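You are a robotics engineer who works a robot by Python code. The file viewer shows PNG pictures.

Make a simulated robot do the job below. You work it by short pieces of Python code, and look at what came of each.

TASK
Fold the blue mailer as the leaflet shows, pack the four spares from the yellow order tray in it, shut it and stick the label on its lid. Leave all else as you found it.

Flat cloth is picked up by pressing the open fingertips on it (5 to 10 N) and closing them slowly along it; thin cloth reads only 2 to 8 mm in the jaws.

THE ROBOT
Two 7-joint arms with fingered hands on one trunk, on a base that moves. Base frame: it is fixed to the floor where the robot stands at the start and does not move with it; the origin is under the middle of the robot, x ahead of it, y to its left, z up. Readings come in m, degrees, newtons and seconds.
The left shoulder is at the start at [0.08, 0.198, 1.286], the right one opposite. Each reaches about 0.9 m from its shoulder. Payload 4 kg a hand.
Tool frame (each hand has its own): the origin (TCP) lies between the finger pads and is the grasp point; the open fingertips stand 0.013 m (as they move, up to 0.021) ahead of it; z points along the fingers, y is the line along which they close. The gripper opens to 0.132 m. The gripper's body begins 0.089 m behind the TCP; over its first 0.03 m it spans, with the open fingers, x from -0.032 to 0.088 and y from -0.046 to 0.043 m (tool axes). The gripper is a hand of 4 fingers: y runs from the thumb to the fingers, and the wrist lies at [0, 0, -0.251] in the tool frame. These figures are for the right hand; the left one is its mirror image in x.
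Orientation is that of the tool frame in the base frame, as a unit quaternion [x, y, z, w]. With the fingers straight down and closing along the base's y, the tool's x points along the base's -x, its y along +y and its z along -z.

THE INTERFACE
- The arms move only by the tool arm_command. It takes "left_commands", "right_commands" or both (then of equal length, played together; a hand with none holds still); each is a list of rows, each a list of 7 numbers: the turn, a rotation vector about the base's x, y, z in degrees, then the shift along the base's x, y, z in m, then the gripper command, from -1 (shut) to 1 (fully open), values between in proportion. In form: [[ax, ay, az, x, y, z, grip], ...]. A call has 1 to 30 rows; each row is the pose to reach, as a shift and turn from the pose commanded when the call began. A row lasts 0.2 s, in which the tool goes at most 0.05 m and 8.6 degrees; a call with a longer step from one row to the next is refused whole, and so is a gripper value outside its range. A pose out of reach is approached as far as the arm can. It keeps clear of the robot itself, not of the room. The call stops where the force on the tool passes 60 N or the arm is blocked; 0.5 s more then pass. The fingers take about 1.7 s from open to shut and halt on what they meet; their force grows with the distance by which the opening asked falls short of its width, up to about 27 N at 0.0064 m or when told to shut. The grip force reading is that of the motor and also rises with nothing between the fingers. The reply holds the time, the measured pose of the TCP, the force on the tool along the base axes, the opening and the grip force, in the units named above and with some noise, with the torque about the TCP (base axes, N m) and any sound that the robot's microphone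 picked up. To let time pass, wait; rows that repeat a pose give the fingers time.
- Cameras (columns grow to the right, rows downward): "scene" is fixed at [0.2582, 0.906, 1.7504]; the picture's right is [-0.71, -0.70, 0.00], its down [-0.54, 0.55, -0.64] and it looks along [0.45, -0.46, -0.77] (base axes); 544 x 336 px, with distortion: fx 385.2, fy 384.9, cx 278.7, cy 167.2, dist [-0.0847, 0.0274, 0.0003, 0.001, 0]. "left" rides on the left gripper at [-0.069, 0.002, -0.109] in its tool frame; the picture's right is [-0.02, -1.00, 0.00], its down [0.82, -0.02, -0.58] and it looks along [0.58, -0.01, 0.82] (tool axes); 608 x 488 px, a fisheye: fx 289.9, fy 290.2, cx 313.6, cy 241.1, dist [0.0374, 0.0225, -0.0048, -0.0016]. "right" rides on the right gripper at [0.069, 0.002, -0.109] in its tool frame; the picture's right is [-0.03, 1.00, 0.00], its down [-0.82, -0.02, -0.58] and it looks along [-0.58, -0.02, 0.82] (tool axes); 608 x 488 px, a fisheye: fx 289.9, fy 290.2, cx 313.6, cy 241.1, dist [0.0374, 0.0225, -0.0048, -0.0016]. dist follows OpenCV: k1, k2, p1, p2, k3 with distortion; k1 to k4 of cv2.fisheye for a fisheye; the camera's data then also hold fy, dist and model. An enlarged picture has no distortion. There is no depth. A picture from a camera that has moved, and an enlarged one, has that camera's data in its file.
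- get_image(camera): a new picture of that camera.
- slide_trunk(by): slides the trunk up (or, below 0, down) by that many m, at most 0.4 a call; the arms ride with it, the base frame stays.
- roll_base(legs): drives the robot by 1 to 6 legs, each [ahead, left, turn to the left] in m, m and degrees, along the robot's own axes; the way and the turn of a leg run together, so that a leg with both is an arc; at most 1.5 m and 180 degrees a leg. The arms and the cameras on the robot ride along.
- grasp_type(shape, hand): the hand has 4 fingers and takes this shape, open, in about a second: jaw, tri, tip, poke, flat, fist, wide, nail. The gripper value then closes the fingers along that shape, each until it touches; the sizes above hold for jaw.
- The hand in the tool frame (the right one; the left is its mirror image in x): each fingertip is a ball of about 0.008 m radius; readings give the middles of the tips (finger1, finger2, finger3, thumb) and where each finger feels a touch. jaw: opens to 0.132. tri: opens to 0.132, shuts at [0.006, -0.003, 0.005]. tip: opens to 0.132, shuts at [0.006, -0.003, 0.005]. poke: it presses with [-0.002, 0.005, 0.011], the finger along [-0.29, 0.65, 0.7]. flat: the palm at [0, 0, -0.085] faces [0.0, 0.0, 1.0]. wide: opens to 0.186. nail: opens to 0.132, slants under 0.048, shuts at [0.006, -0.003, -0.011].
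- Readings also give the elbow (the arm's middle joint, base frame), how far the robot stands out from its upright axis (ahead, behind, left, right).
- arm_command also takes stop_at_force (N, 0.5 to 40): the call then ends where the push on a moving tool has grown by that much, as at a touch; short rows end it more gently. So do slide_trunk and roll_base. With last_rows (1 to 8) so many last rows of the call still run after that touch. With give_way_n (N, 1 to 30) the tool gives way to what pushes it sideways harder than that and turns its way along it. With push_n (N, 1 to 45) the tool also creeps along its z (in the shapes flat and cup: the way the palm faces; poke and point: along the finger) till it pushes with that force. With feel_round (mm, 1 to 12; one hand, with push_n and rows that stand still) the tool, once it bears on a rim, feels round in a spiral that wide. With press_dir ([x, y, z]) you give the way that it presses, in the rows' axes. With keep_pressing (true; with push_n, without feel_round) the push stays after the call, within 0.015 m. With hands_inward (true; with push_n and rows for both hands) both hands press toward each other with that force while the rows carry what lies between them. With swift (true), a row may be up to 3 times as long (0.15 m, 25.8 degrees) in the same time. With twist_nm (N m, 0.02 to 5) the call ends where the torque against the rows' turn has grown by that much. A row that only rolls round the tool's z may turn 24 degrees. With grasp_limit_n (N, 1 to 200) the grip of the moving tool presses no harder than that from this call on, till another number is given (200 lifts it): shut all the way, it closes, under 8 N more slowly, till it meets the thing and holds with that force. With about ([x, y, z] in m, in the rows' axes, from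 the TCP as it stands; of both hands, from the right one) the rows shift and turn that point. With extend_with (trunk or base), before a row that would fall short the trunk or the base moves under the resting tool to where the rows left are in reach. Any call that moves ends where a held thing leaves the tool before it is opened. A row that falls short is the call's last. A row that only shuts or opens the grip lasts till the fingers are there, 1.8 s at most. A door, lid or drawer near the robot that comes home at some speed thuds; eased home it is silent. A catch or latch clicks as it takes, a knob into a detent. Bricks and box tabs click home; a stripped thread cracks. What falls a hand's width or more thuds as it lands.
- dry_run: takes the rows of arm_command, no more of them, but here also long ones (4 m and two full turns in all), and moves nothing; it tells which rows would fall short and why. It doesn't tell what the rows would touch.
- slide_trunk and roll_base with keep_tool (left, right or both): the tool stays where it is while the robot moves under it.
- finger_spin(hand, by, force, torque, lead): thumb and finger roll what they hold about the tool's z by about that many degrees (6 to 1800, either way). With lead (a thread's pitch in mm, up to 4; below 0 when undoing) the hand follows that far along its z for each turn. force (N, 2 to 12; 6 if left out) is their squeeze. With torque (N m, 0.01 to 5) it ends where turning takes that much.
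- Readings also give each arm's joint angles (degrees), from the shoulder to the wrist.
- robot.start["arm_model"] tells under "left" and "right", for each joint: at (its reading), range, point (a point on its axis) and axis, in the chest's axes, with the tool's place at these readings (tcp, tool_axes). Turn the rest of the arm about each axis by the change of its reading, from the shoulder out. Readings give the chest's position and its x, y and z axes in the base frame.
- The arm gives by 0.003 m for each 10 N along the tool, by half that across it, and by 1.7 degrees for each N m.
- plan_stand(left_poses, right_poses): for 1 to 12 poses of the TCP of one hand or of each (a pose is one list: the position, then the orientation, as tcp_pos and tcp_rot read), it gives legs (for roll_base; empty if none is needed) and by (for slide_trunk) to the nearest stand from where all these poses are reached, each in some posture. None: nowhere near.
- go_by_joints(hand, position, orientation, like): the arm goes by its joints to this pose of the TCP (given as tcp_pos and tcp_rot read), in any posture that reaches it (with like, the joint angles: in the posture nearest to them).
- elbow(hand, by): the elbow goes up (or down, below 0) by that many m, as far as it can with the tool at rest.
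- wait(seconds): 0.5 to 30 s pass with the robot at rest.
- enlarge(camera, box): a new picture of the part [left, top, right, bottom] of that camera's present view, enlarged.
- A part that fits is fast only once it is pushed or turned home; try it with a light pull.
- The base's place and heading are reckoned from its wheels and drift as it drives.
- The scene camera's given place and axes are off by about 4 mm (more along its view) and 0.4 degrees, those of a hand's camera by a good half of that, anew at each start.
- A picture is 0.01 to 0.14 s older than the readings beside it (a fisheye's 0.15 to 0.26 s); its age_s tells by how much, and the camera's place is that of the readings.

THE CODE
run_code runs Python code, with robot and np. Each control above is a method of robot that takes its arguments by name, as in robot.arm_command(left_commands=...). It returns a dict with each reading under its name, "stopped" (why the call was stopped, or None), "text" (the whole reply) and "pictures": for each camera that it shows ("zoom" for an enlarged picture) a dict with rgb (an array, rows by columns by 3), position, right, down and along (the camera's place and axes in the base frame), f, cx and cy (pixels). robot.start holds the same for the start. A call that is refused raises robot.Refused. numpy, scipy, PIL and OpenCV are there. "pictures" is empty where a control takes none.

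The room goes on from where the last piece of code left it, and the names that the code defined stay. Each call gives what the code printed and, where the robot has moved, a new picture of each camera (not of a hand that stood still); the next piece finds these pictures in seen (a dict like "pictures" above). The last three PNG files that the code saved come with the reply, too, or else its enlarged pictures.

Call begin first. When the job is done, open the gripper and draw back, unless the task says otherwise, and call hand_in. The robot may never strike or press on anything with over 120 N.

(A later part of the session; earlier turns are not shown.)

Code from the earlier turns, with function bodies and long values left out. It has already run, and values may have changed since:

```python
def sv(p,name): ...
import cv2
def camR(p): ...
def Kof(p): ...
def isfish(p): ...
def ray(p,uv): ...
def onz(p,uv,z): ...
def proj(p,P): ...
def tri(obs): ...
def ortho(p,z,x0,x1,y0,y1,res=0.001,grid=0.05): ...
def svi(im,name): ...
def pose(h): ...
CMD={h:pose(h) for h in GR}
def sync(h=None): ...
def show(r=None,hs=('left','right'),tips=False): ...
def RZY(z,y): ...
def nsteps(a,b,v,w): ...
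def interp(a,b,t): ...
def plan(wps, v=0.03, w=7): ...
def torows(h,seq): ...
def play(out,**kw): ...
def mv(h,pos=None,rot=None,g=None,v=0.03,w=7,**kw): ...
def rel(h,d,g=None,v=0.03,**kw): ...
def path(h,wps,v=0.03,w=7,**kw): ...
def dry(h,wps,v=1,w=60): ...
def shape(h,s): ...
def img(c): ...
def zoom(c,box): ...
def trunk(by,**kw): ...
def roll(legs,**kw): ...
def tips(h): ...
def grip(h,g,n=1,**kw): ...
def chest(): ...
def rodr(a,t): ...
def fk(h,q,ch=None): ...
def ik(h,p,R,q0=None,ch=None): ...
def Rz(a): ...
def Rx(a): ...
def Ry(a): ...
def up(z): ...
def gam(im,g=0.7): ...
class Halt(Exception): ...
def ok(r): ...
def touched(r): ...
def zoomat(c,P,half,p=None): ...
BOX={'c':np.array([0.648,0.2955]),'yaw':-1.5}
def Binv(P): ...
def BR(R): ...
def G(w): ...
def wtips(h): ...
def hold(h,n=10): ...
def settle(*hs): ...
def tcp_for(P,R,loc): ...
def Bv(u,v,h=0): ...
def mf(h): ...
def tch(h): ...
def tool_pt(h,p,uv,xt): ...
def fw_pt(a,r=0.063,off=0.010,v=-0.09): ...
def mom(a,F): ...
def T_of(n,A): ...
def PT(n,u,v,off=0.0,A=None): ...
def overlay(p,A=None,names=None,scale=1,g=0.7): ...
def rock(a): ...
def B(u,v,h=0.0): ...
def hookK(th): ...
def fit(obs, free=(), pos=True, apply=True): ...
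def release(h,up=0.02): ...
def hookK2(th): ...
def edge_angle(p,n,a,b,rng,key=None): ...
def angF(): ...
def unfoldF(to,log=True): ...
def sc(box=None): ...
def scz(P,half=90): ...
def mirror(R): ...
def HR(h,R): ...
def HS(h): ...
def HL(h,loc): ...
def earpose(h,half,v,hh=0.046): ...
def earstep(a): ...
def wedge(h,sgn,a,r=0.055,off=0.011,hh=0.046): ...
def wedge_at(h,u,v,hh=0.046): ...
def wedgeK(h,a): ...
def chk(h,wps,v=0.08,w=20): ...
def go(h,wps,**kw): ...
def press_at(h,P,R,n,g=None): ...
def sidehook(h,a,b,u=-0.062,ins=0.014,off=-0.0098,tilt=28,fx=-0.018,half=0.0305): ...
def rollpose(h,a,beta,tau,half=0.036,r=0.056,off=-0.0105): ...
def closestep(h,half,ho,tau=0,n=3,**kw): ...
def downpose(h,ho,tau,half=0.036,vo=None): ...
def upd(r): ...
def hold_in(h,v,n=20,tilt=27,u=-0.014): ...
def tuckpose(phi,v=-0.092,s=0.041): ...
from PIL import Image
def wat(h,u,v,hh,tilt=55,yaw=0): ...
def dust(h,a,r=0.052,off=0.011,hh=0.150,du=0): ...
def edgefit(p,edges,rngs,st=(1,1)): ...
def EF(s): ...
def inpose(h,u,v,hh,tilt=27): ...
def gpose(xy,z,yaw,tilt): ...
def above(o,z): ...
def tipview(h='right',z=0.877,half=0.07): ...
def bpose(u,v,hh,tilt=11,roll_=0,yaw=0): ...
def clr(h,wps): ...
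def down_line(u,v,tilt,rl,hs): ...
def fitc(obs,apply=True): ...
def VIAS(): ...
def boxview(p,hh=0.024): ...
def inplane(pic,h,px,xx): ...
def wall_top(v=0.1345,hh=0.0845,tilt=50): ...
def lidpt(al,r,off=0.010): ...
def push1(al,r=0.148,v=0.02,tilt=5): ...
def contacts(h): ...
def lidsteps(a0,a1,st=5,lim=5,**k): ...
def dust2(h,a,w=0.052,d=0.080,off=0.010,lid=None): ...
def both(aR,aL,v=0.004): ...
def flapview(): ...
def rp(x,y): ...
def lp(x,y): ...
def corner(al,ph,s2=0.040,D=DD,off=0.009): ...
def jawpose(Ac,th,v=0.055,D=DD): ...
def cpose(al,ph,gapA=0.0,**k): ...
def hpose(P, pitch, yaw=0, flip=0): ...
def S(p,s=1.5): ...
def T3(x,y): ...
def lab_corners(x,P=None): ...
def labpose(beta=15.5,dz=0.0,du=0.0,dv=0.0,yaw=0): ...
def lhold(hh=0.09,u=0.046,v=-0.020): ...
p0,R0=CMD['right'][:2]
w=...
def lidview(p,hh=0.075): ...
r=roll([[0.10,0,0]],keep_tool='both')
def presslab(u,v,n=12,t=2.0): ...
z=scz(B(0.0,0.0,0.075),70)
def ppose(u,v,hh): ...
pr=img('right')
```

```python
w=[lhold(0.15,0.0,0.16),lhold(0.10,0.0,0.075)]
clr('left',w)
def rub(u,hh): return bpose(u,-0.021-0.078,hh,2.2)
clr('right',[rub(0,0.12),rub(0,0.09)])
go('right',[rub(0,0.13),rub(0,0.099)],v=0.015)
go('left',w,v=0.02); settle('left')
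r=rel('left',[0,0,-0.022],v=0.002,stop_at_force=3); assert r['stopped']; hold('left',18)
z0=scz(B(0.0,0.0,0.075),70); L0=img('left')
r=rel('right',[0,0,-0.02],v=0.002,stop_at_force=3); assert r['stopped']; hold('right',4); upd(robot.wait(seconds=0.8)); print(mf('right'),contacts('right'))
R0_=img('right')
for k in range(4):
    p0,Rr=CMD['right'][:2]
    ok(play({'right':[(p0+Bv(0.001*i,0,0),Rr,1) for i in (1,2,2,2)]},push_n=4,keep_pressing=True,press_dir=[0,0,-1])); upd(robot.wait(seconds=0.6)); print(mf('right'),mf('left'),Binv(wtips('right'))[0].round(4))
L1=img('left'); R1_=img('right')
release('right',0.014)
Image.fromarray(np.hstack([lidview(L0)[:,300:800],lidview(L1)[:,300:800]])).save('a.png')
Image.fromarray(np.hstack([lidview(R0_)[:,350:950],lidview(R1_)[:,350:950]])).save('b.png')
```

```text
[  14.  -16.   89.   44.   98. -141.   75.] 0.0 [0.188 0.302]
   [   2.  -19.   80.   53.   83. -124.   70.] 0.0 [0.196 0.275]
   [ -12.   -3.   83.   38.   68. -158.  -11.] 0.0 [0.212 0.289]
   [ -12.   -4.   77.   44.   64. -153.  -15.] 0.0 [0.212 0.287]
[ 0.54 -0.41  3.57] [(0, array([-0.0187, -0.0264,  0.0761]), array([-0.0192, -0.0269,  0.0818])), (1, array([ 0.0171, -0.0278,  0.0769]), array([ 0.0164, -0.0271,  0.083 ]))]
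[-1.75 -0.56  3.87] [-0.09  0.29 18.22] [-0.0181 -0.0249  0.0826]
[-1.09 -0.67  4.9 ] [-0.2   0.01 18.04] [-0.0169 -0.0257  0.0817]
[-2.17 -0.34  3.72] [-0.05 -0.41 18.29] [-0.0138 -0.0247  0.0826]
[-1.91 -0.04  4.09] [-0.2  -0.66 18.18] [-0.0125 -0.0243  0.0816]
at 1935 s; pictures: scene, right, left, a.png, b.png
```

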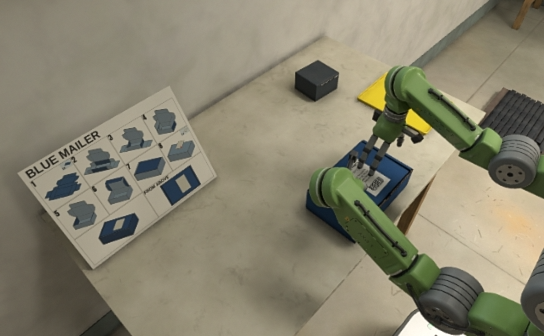

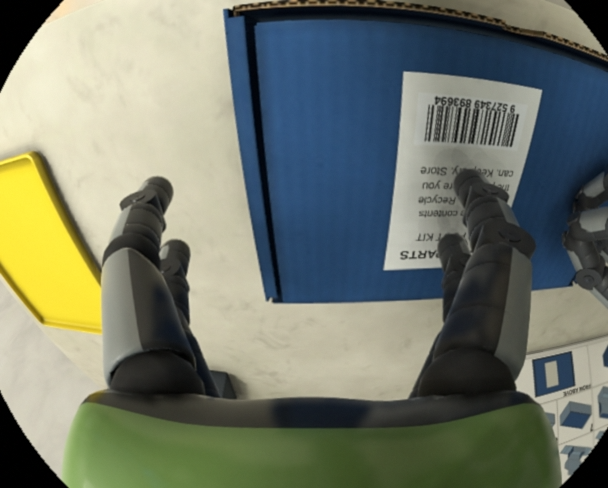

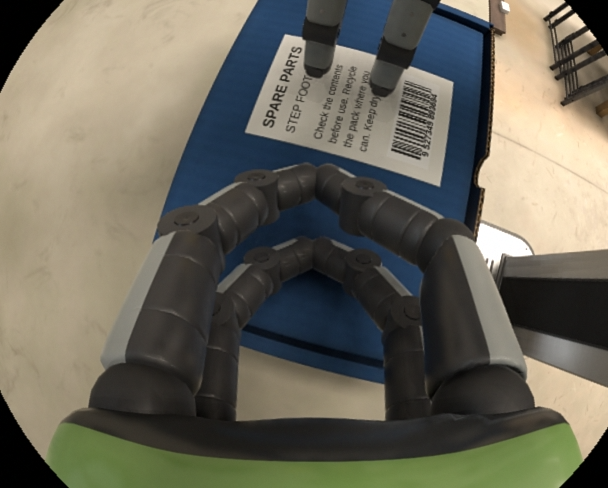

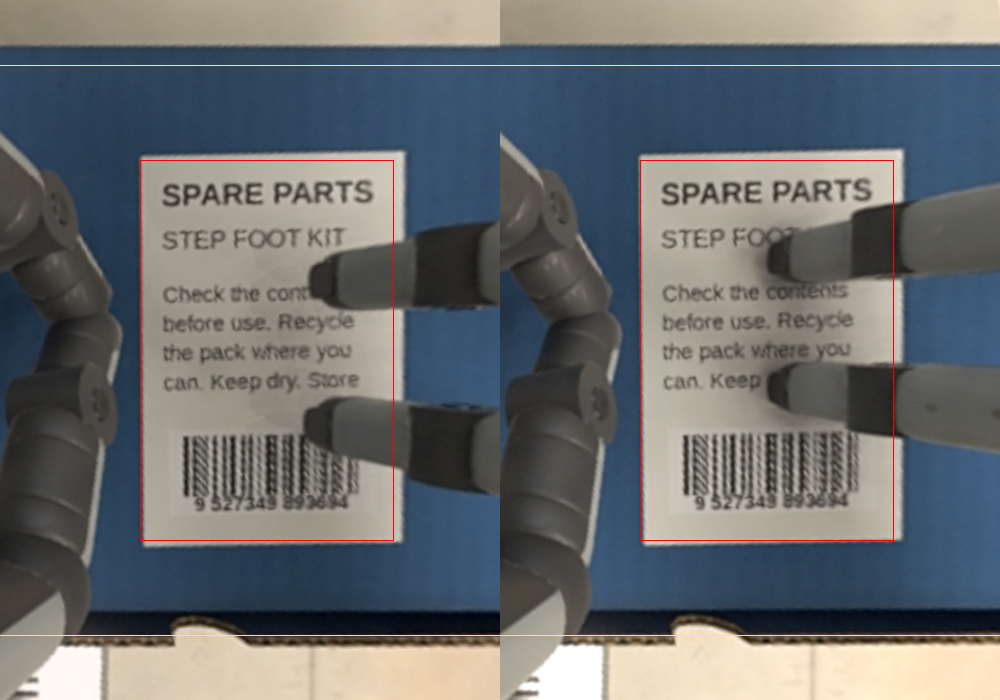

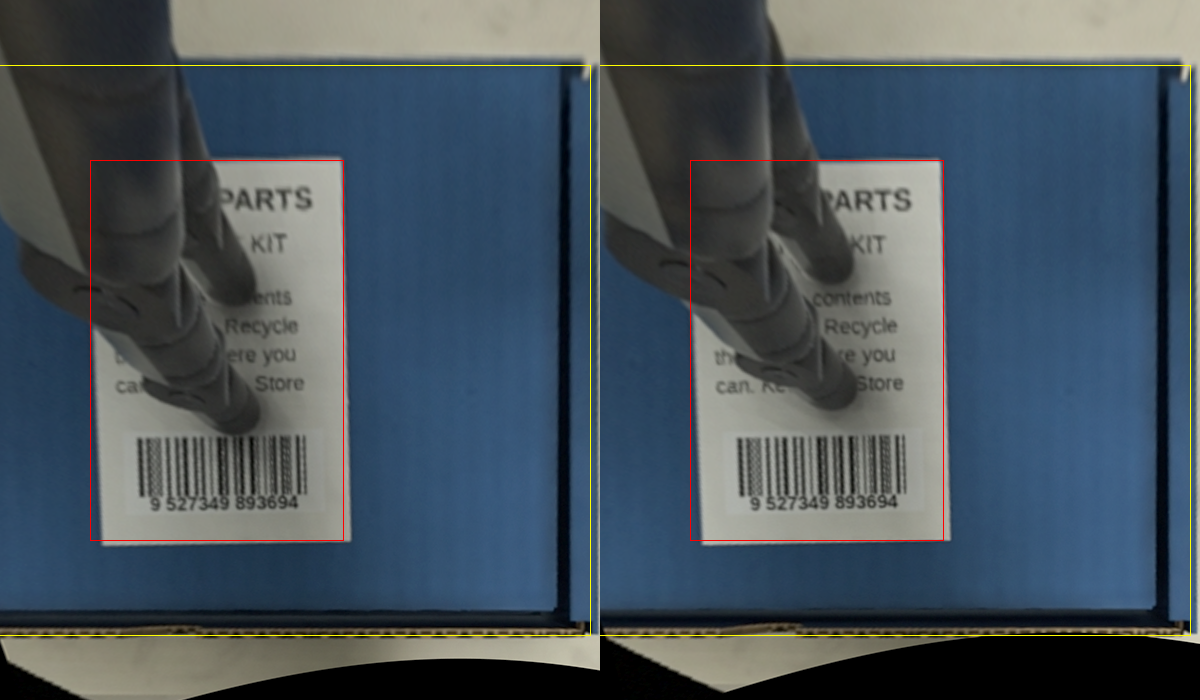

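```python
go('right',[rub(0,0.14),bpose(-0.03,-0.13,0.17,12)],v=0.02)
hold('left',5); release('left',0.012)
go('left',[lhold(0.096,0.0,0.031)],v=0.01); settle('left')
r=rel('left',[0,0,-0.018],v=0.002,stop_at_force=3); assert r['stopped']; hold('left',2.5); upd(robot.wait(seconds=0.5))
R0_=img('right')
for k in range(6):
    p0,Rr=CMD['left'][:2]
    ok(play({'left':[(p0+Bv(0,-0.001*i,0),Rr,-1) for i in (1,2,3,3)]},push_n=2.5,keep_pressing=True,press_dir=[0,0,-1])); upd(robot.wait(seconds=0.5)); print(mf('left'),Binv(wtips('left'))[1].round(4))
R1_=img('right')
release('left',0.02)
Image.fromarray(np.vstack([lidview(R0_)[30:670,250:1000],lidview(R1_)[30:670,250:1000]])).save('a.png')
```

```text
right hand would fall short: row 2 (row 2: joint 3, 6 at its end (1 is at the shoulder); short by 0.017 m and 3.0 degrees; the last pose is in reach with the trunk moved by 0.05 m; with extend_with the robot looks for a place from which the rows are in reach)
right fingertips at the last pose, as now bent (base frame): [[0.509, 0.216, 1.018], [0.544, 0.217, 1.025], [0.548, 0.068, 1.024], [0.512, 0.068, 1.017]]
Traceback (most recent call last):
  File "code195", line 2, in <module>
    go('right',[rub(0,0.14),bpose(-0.03,-0.13,0.17,12)],v=0.02)
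    ~~^^^^^^^^^^^^^^^^^^^^^^^^^^^^^^^^^^^^^^^^^^^^^^^^^^^^^^^^^
  File "code62", line 7, in go
    chk(h,wps); return ok(path(h,wps,**kw))
    ~~~^^^^^^^
  File "code62", line 5, in chk
    if not t.startswith('every row'): print(t); raise Halt()
                                                ^^^^^^^^^^^^
Halt
at 1935 s; pictures: scene
```

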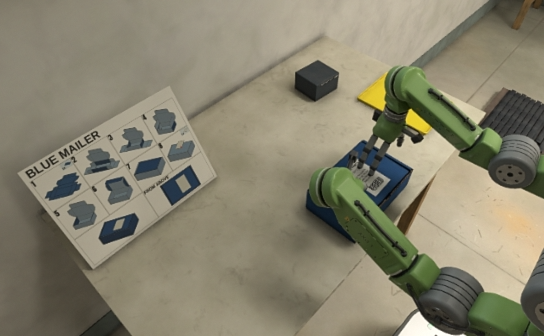

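```python
go('right',[bpose(0,-0.11,0.125,8),bpose(-0.01,-0.13,0.16,20)],v=0.02)
hold('left',5); release('left',0.012)
go('left',[lhold(0.096,0.0,0.031)],v=0.01); settle('left')
r=rel('left',[0,0,-0.018],v=0.002,stop_at_force=3); assert r['stopped']; hold('left',2.5); upd(robot.wait(seconds=0.5))
R0_=img('right')
for k in range(6):
    p0,Rr=CMD['left'][:2]
    ok(play({'left':[(p0+Bv(0,-0.001*i,0),Rr,-1) for i in (1,2,3,3)]},push_n=2.5,keep_pressing=True,press_dir=[0,0,-1])); upd(robot.wait(seconds=0.5)); print(mf('left'),Binv(wtips('left'))[1].round(4))
R1_=img('right')
release('left',0.02)
Image.fromarray(np.vstack([lidview(R0_)[30:670,250:1000],lidview(R1_)[30:670,250:1000]])).save('a.png')
```

```text
[0.   0.66 2.36] [0.003  0.0305 0.0849]
[0.   0.88 2.08] [0.0034 0.0281 0.0858]
[-0.67  0.73  2.4 ] [0.0014 0.0236 0.0851]
[-0.79  2.01  3.3 ] [0.0027 0.0209 0.0851]
[-0.17  1.24  2.53] [0.003  0.0183 0.0862]
[-0.43  1.62  1.72] [0.0031 0.0148 0.0858]
at 1956 s; pictures: scene, right, left, a.png
```

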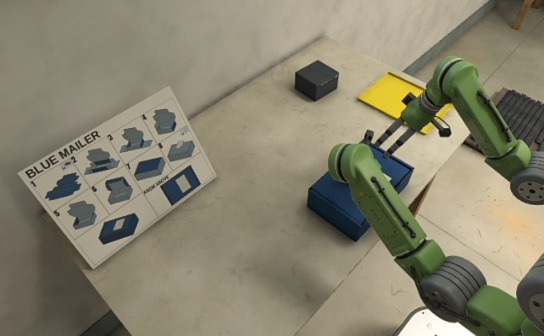

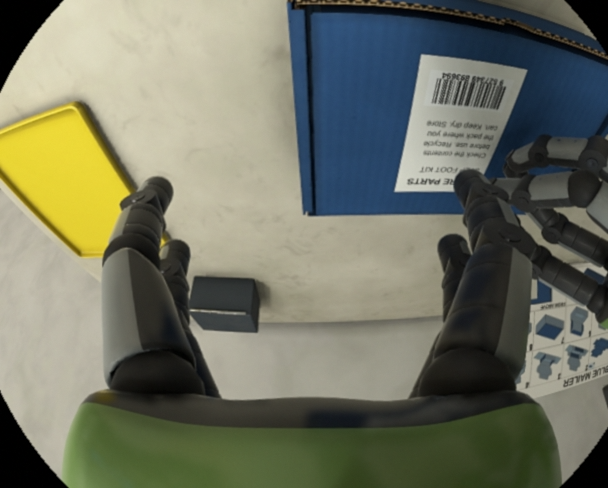

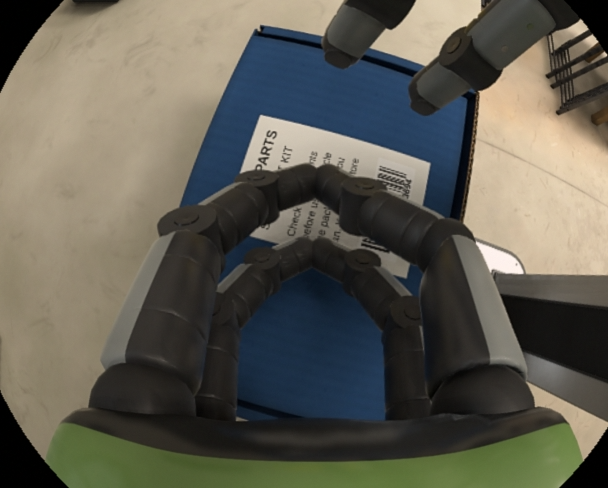

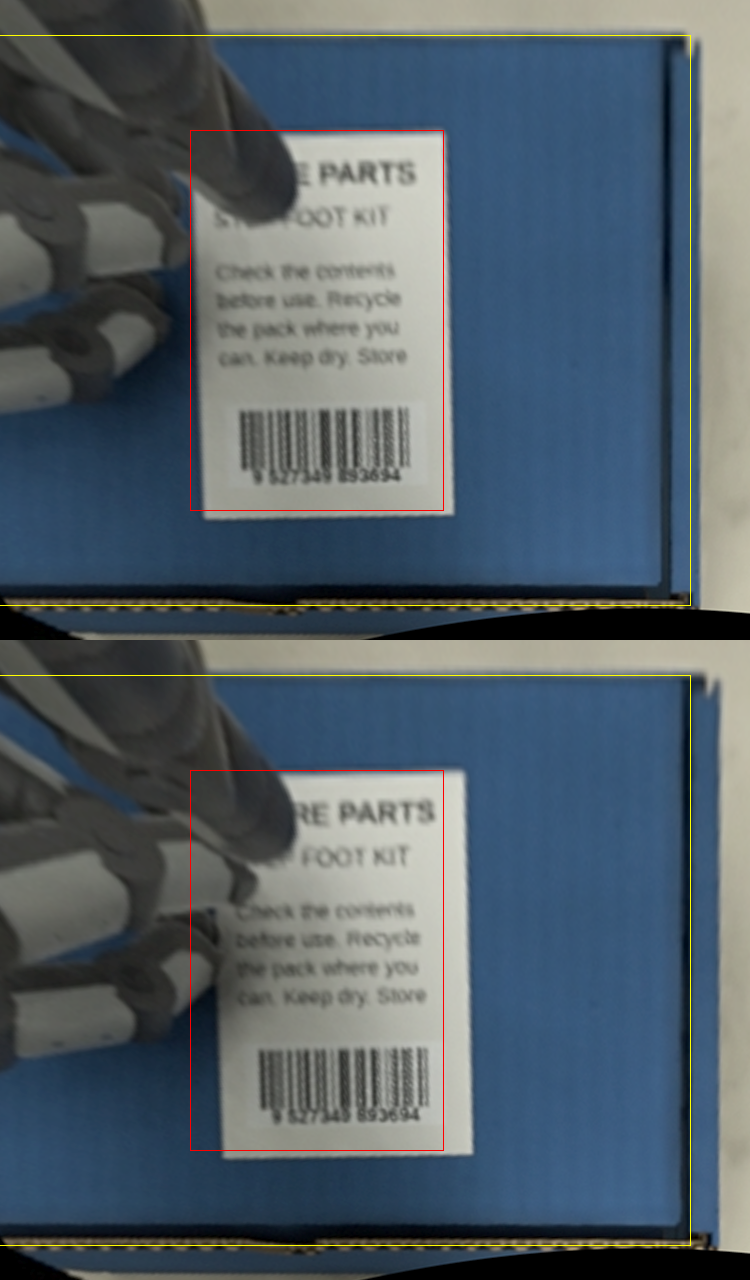

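```python
go('left',[lhold(0.16,0.0,0.12),lhold(0.20,0.0,0.27)+(1,)],v=0.025); grip('left',1,5)
go('right',[bpose(0.02,-0.26,0.19,30)],v=0.025)
trunk(0.10); r=roll([[-0.20,0,0]]); print(r['stopped']); upd(robot.wait(seconds=20)); sync(); show()
now=img('scene'); st=robot.start['pictures']['scene']
Image.fromarray(np.vstack([cv2.resize(np.asarray(st['rgb']),None,fx=1.7,fy=1.7),cv2.resize(np.asarray(now['rgb']),None,fx=1.7,fy=1.7)])).save('a.png')
z=sc([285,125,435,250]); Image.fromarray(cv2.resize(gam(z['rgb'],0.8),None,fx=1.8,fy=1.8,interpolation=cv2.INTER_CUBIC)).save('b.png')
```

```text
left hand would fall short: row 4 (row 4: joint 3, 6 at its end (1 is at the shoulder); short by 0.008 m and 0.0 degrees; the last pose is in reach with the trunk moved by 0.05 m; with extend_with the robot looks for a place from which the rows are in reach)
left fingertips at the last pose, as now bent (base frame): [[0.56, 0.518, 1.074], [0.552, 0.544, 1.051], [0.543, 0.542, 1.051], [0.55, 0.516, 1.075]]
Traceback (most recent call last):
  File "code197", line 2, in <module>
    go('left',[lhold(0.16,0.0,0.12),lhold(0.20,0.0,0.27)+(1,)],v=0.025); grip('left',1,5)
    ~~^^^^^^^^^^^^^^^^^^^^^^^^^^^^^^^^^^^^^^^^^^^^^^^^^^^^^^^^^^^^^^^^^
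  File "code62", line 7, in go
    chk(h,wps); return ok(path(h,wps,**kw))
    ~~~^^^^^^^
  File "code62", line 5, in chk
    if not t.startswith('every row'): print(t); raise Halt()
                                                ^^^^^^^^^^^^
Halt
at 1956 s; pictures: scene
```

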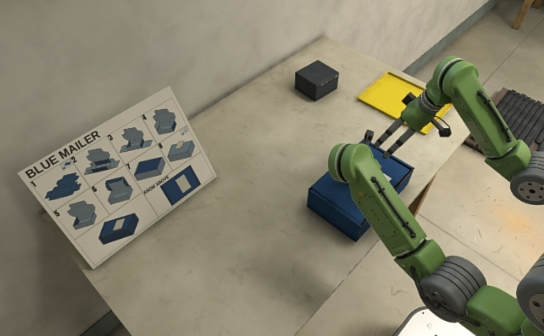

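```python
trunk(0.10); upd(robot.wait(seconds=1.5)); sync()
go('left',[lhold(0.22,0.01,0.12),lhold(0.23,0.02,0.27)+(1,)],v=0.025); grip('left',1,5)
go('right',[bpose(0.02,-0.24,0.25,28)],v=0.025)
r=roll([[-0.30,0,0]]); print(r['stopped']); upd(robot.wait(seconds=20)); sync(); show()
now=img('scene'); st=robot.start['pictures']['scene']
Image.fromarray(np.vstack([cv2.resize(np.asarray(st['rgb']),None,fx=1.7,fy=1.7),cv2.resize(np.asarray(now['rgb']),None,fx=1.7,fy=1.7)])).save('a.png')
z=sc([275,125,455,250]); Image.fromarray(cv2.resize(gam(z['rgb'],0.8),None,fx=1.8,fy=1.8,interpolation=cv2.INTER_CUBIC)).save('b.png')
```

```text
None
t 1988.5 stopped: None
  left [0.2632 0.5314 1.0972] z [ 0.18 -0.62 -0.77] y [0.96 0.28 0.  ] F [0.5, 0.1, 0.8] w 0.1304 gf 0.0
  right [0.2723 0.03   1.1059] z [ 0.47  0.01 -0.88] y [-0.02  1.   -0.  ] F [-0.4, -0.2, 0.4] w 0.1318 gf 0.1
  > left_mean force: [0.07, -0.03, -0.03]
  > right_mean force: [-0.04, 0.03, 0.02]
  > stops so far: 4
at 1988 s; pictures: scene, right, left, a.png, b.png
```

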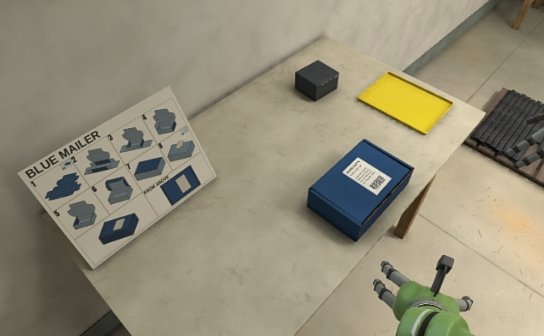

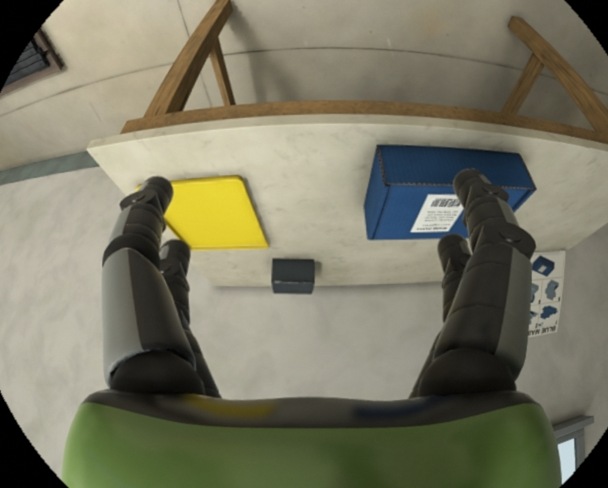

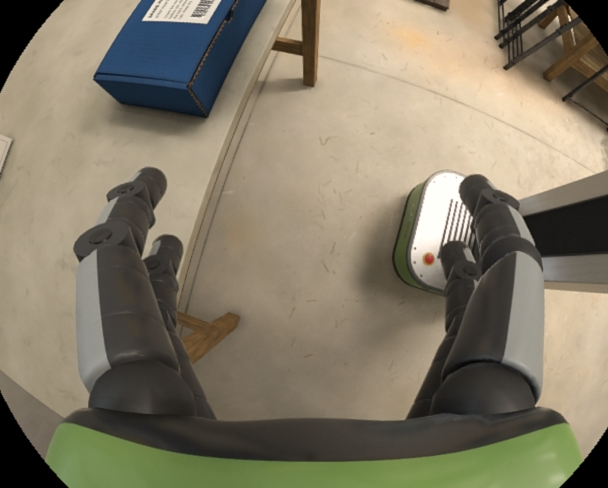

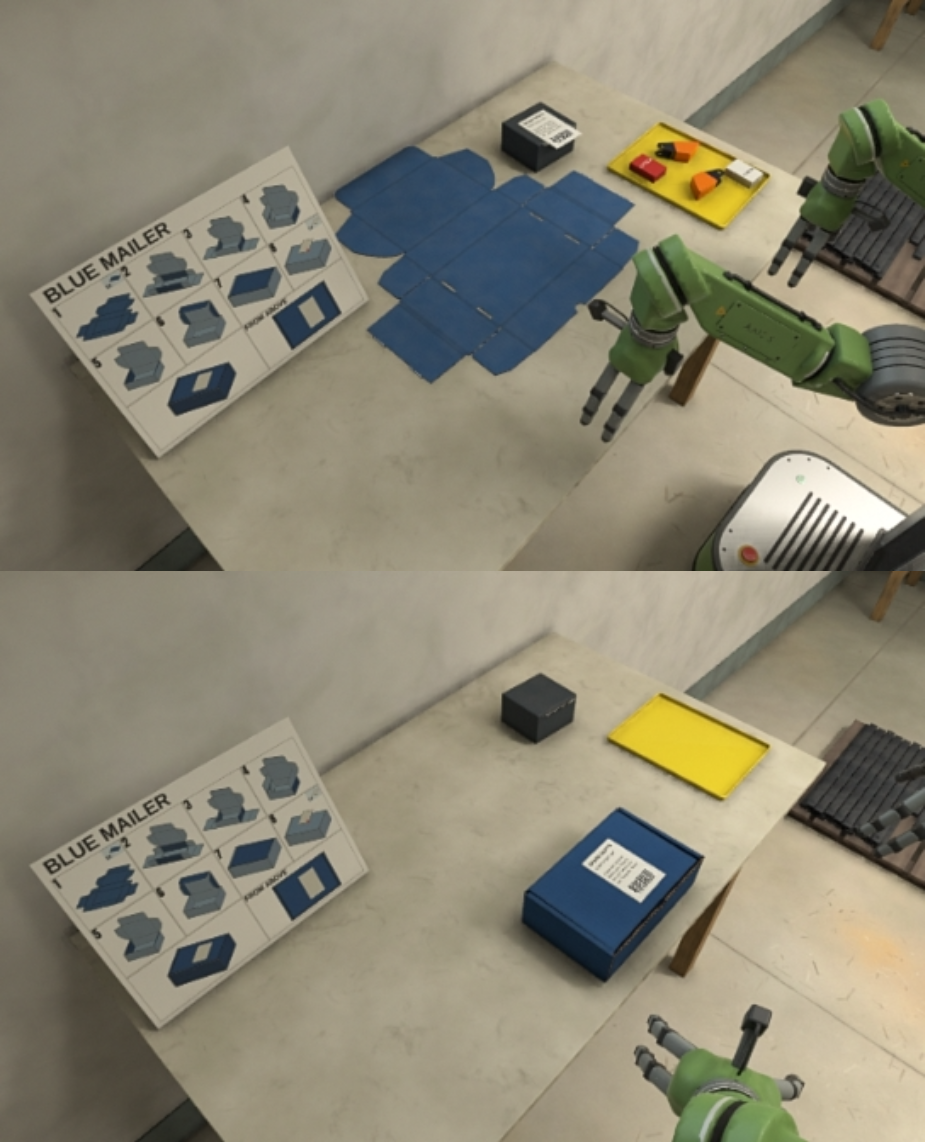

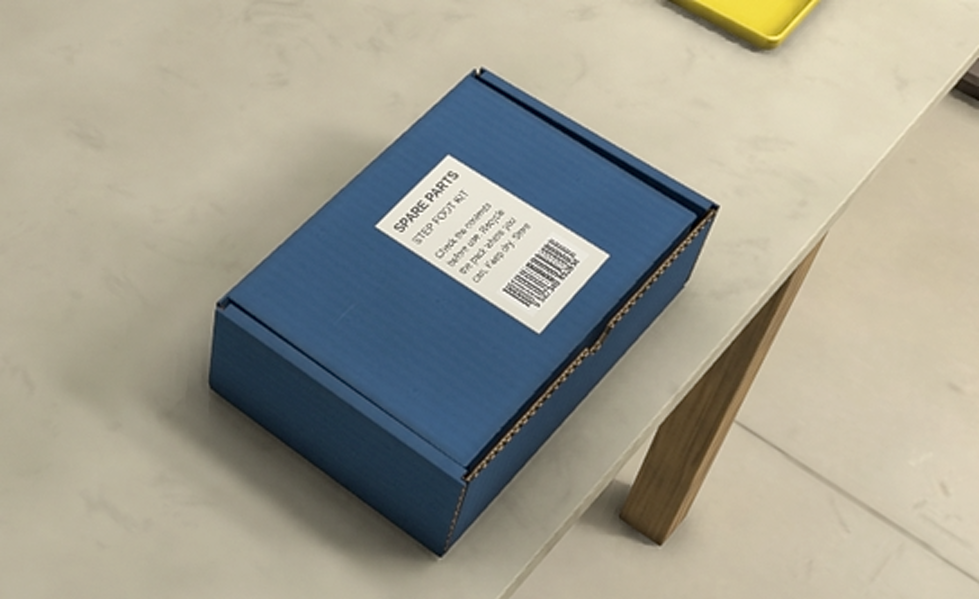

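Request:
hand_in()

```text
Handed in.
```

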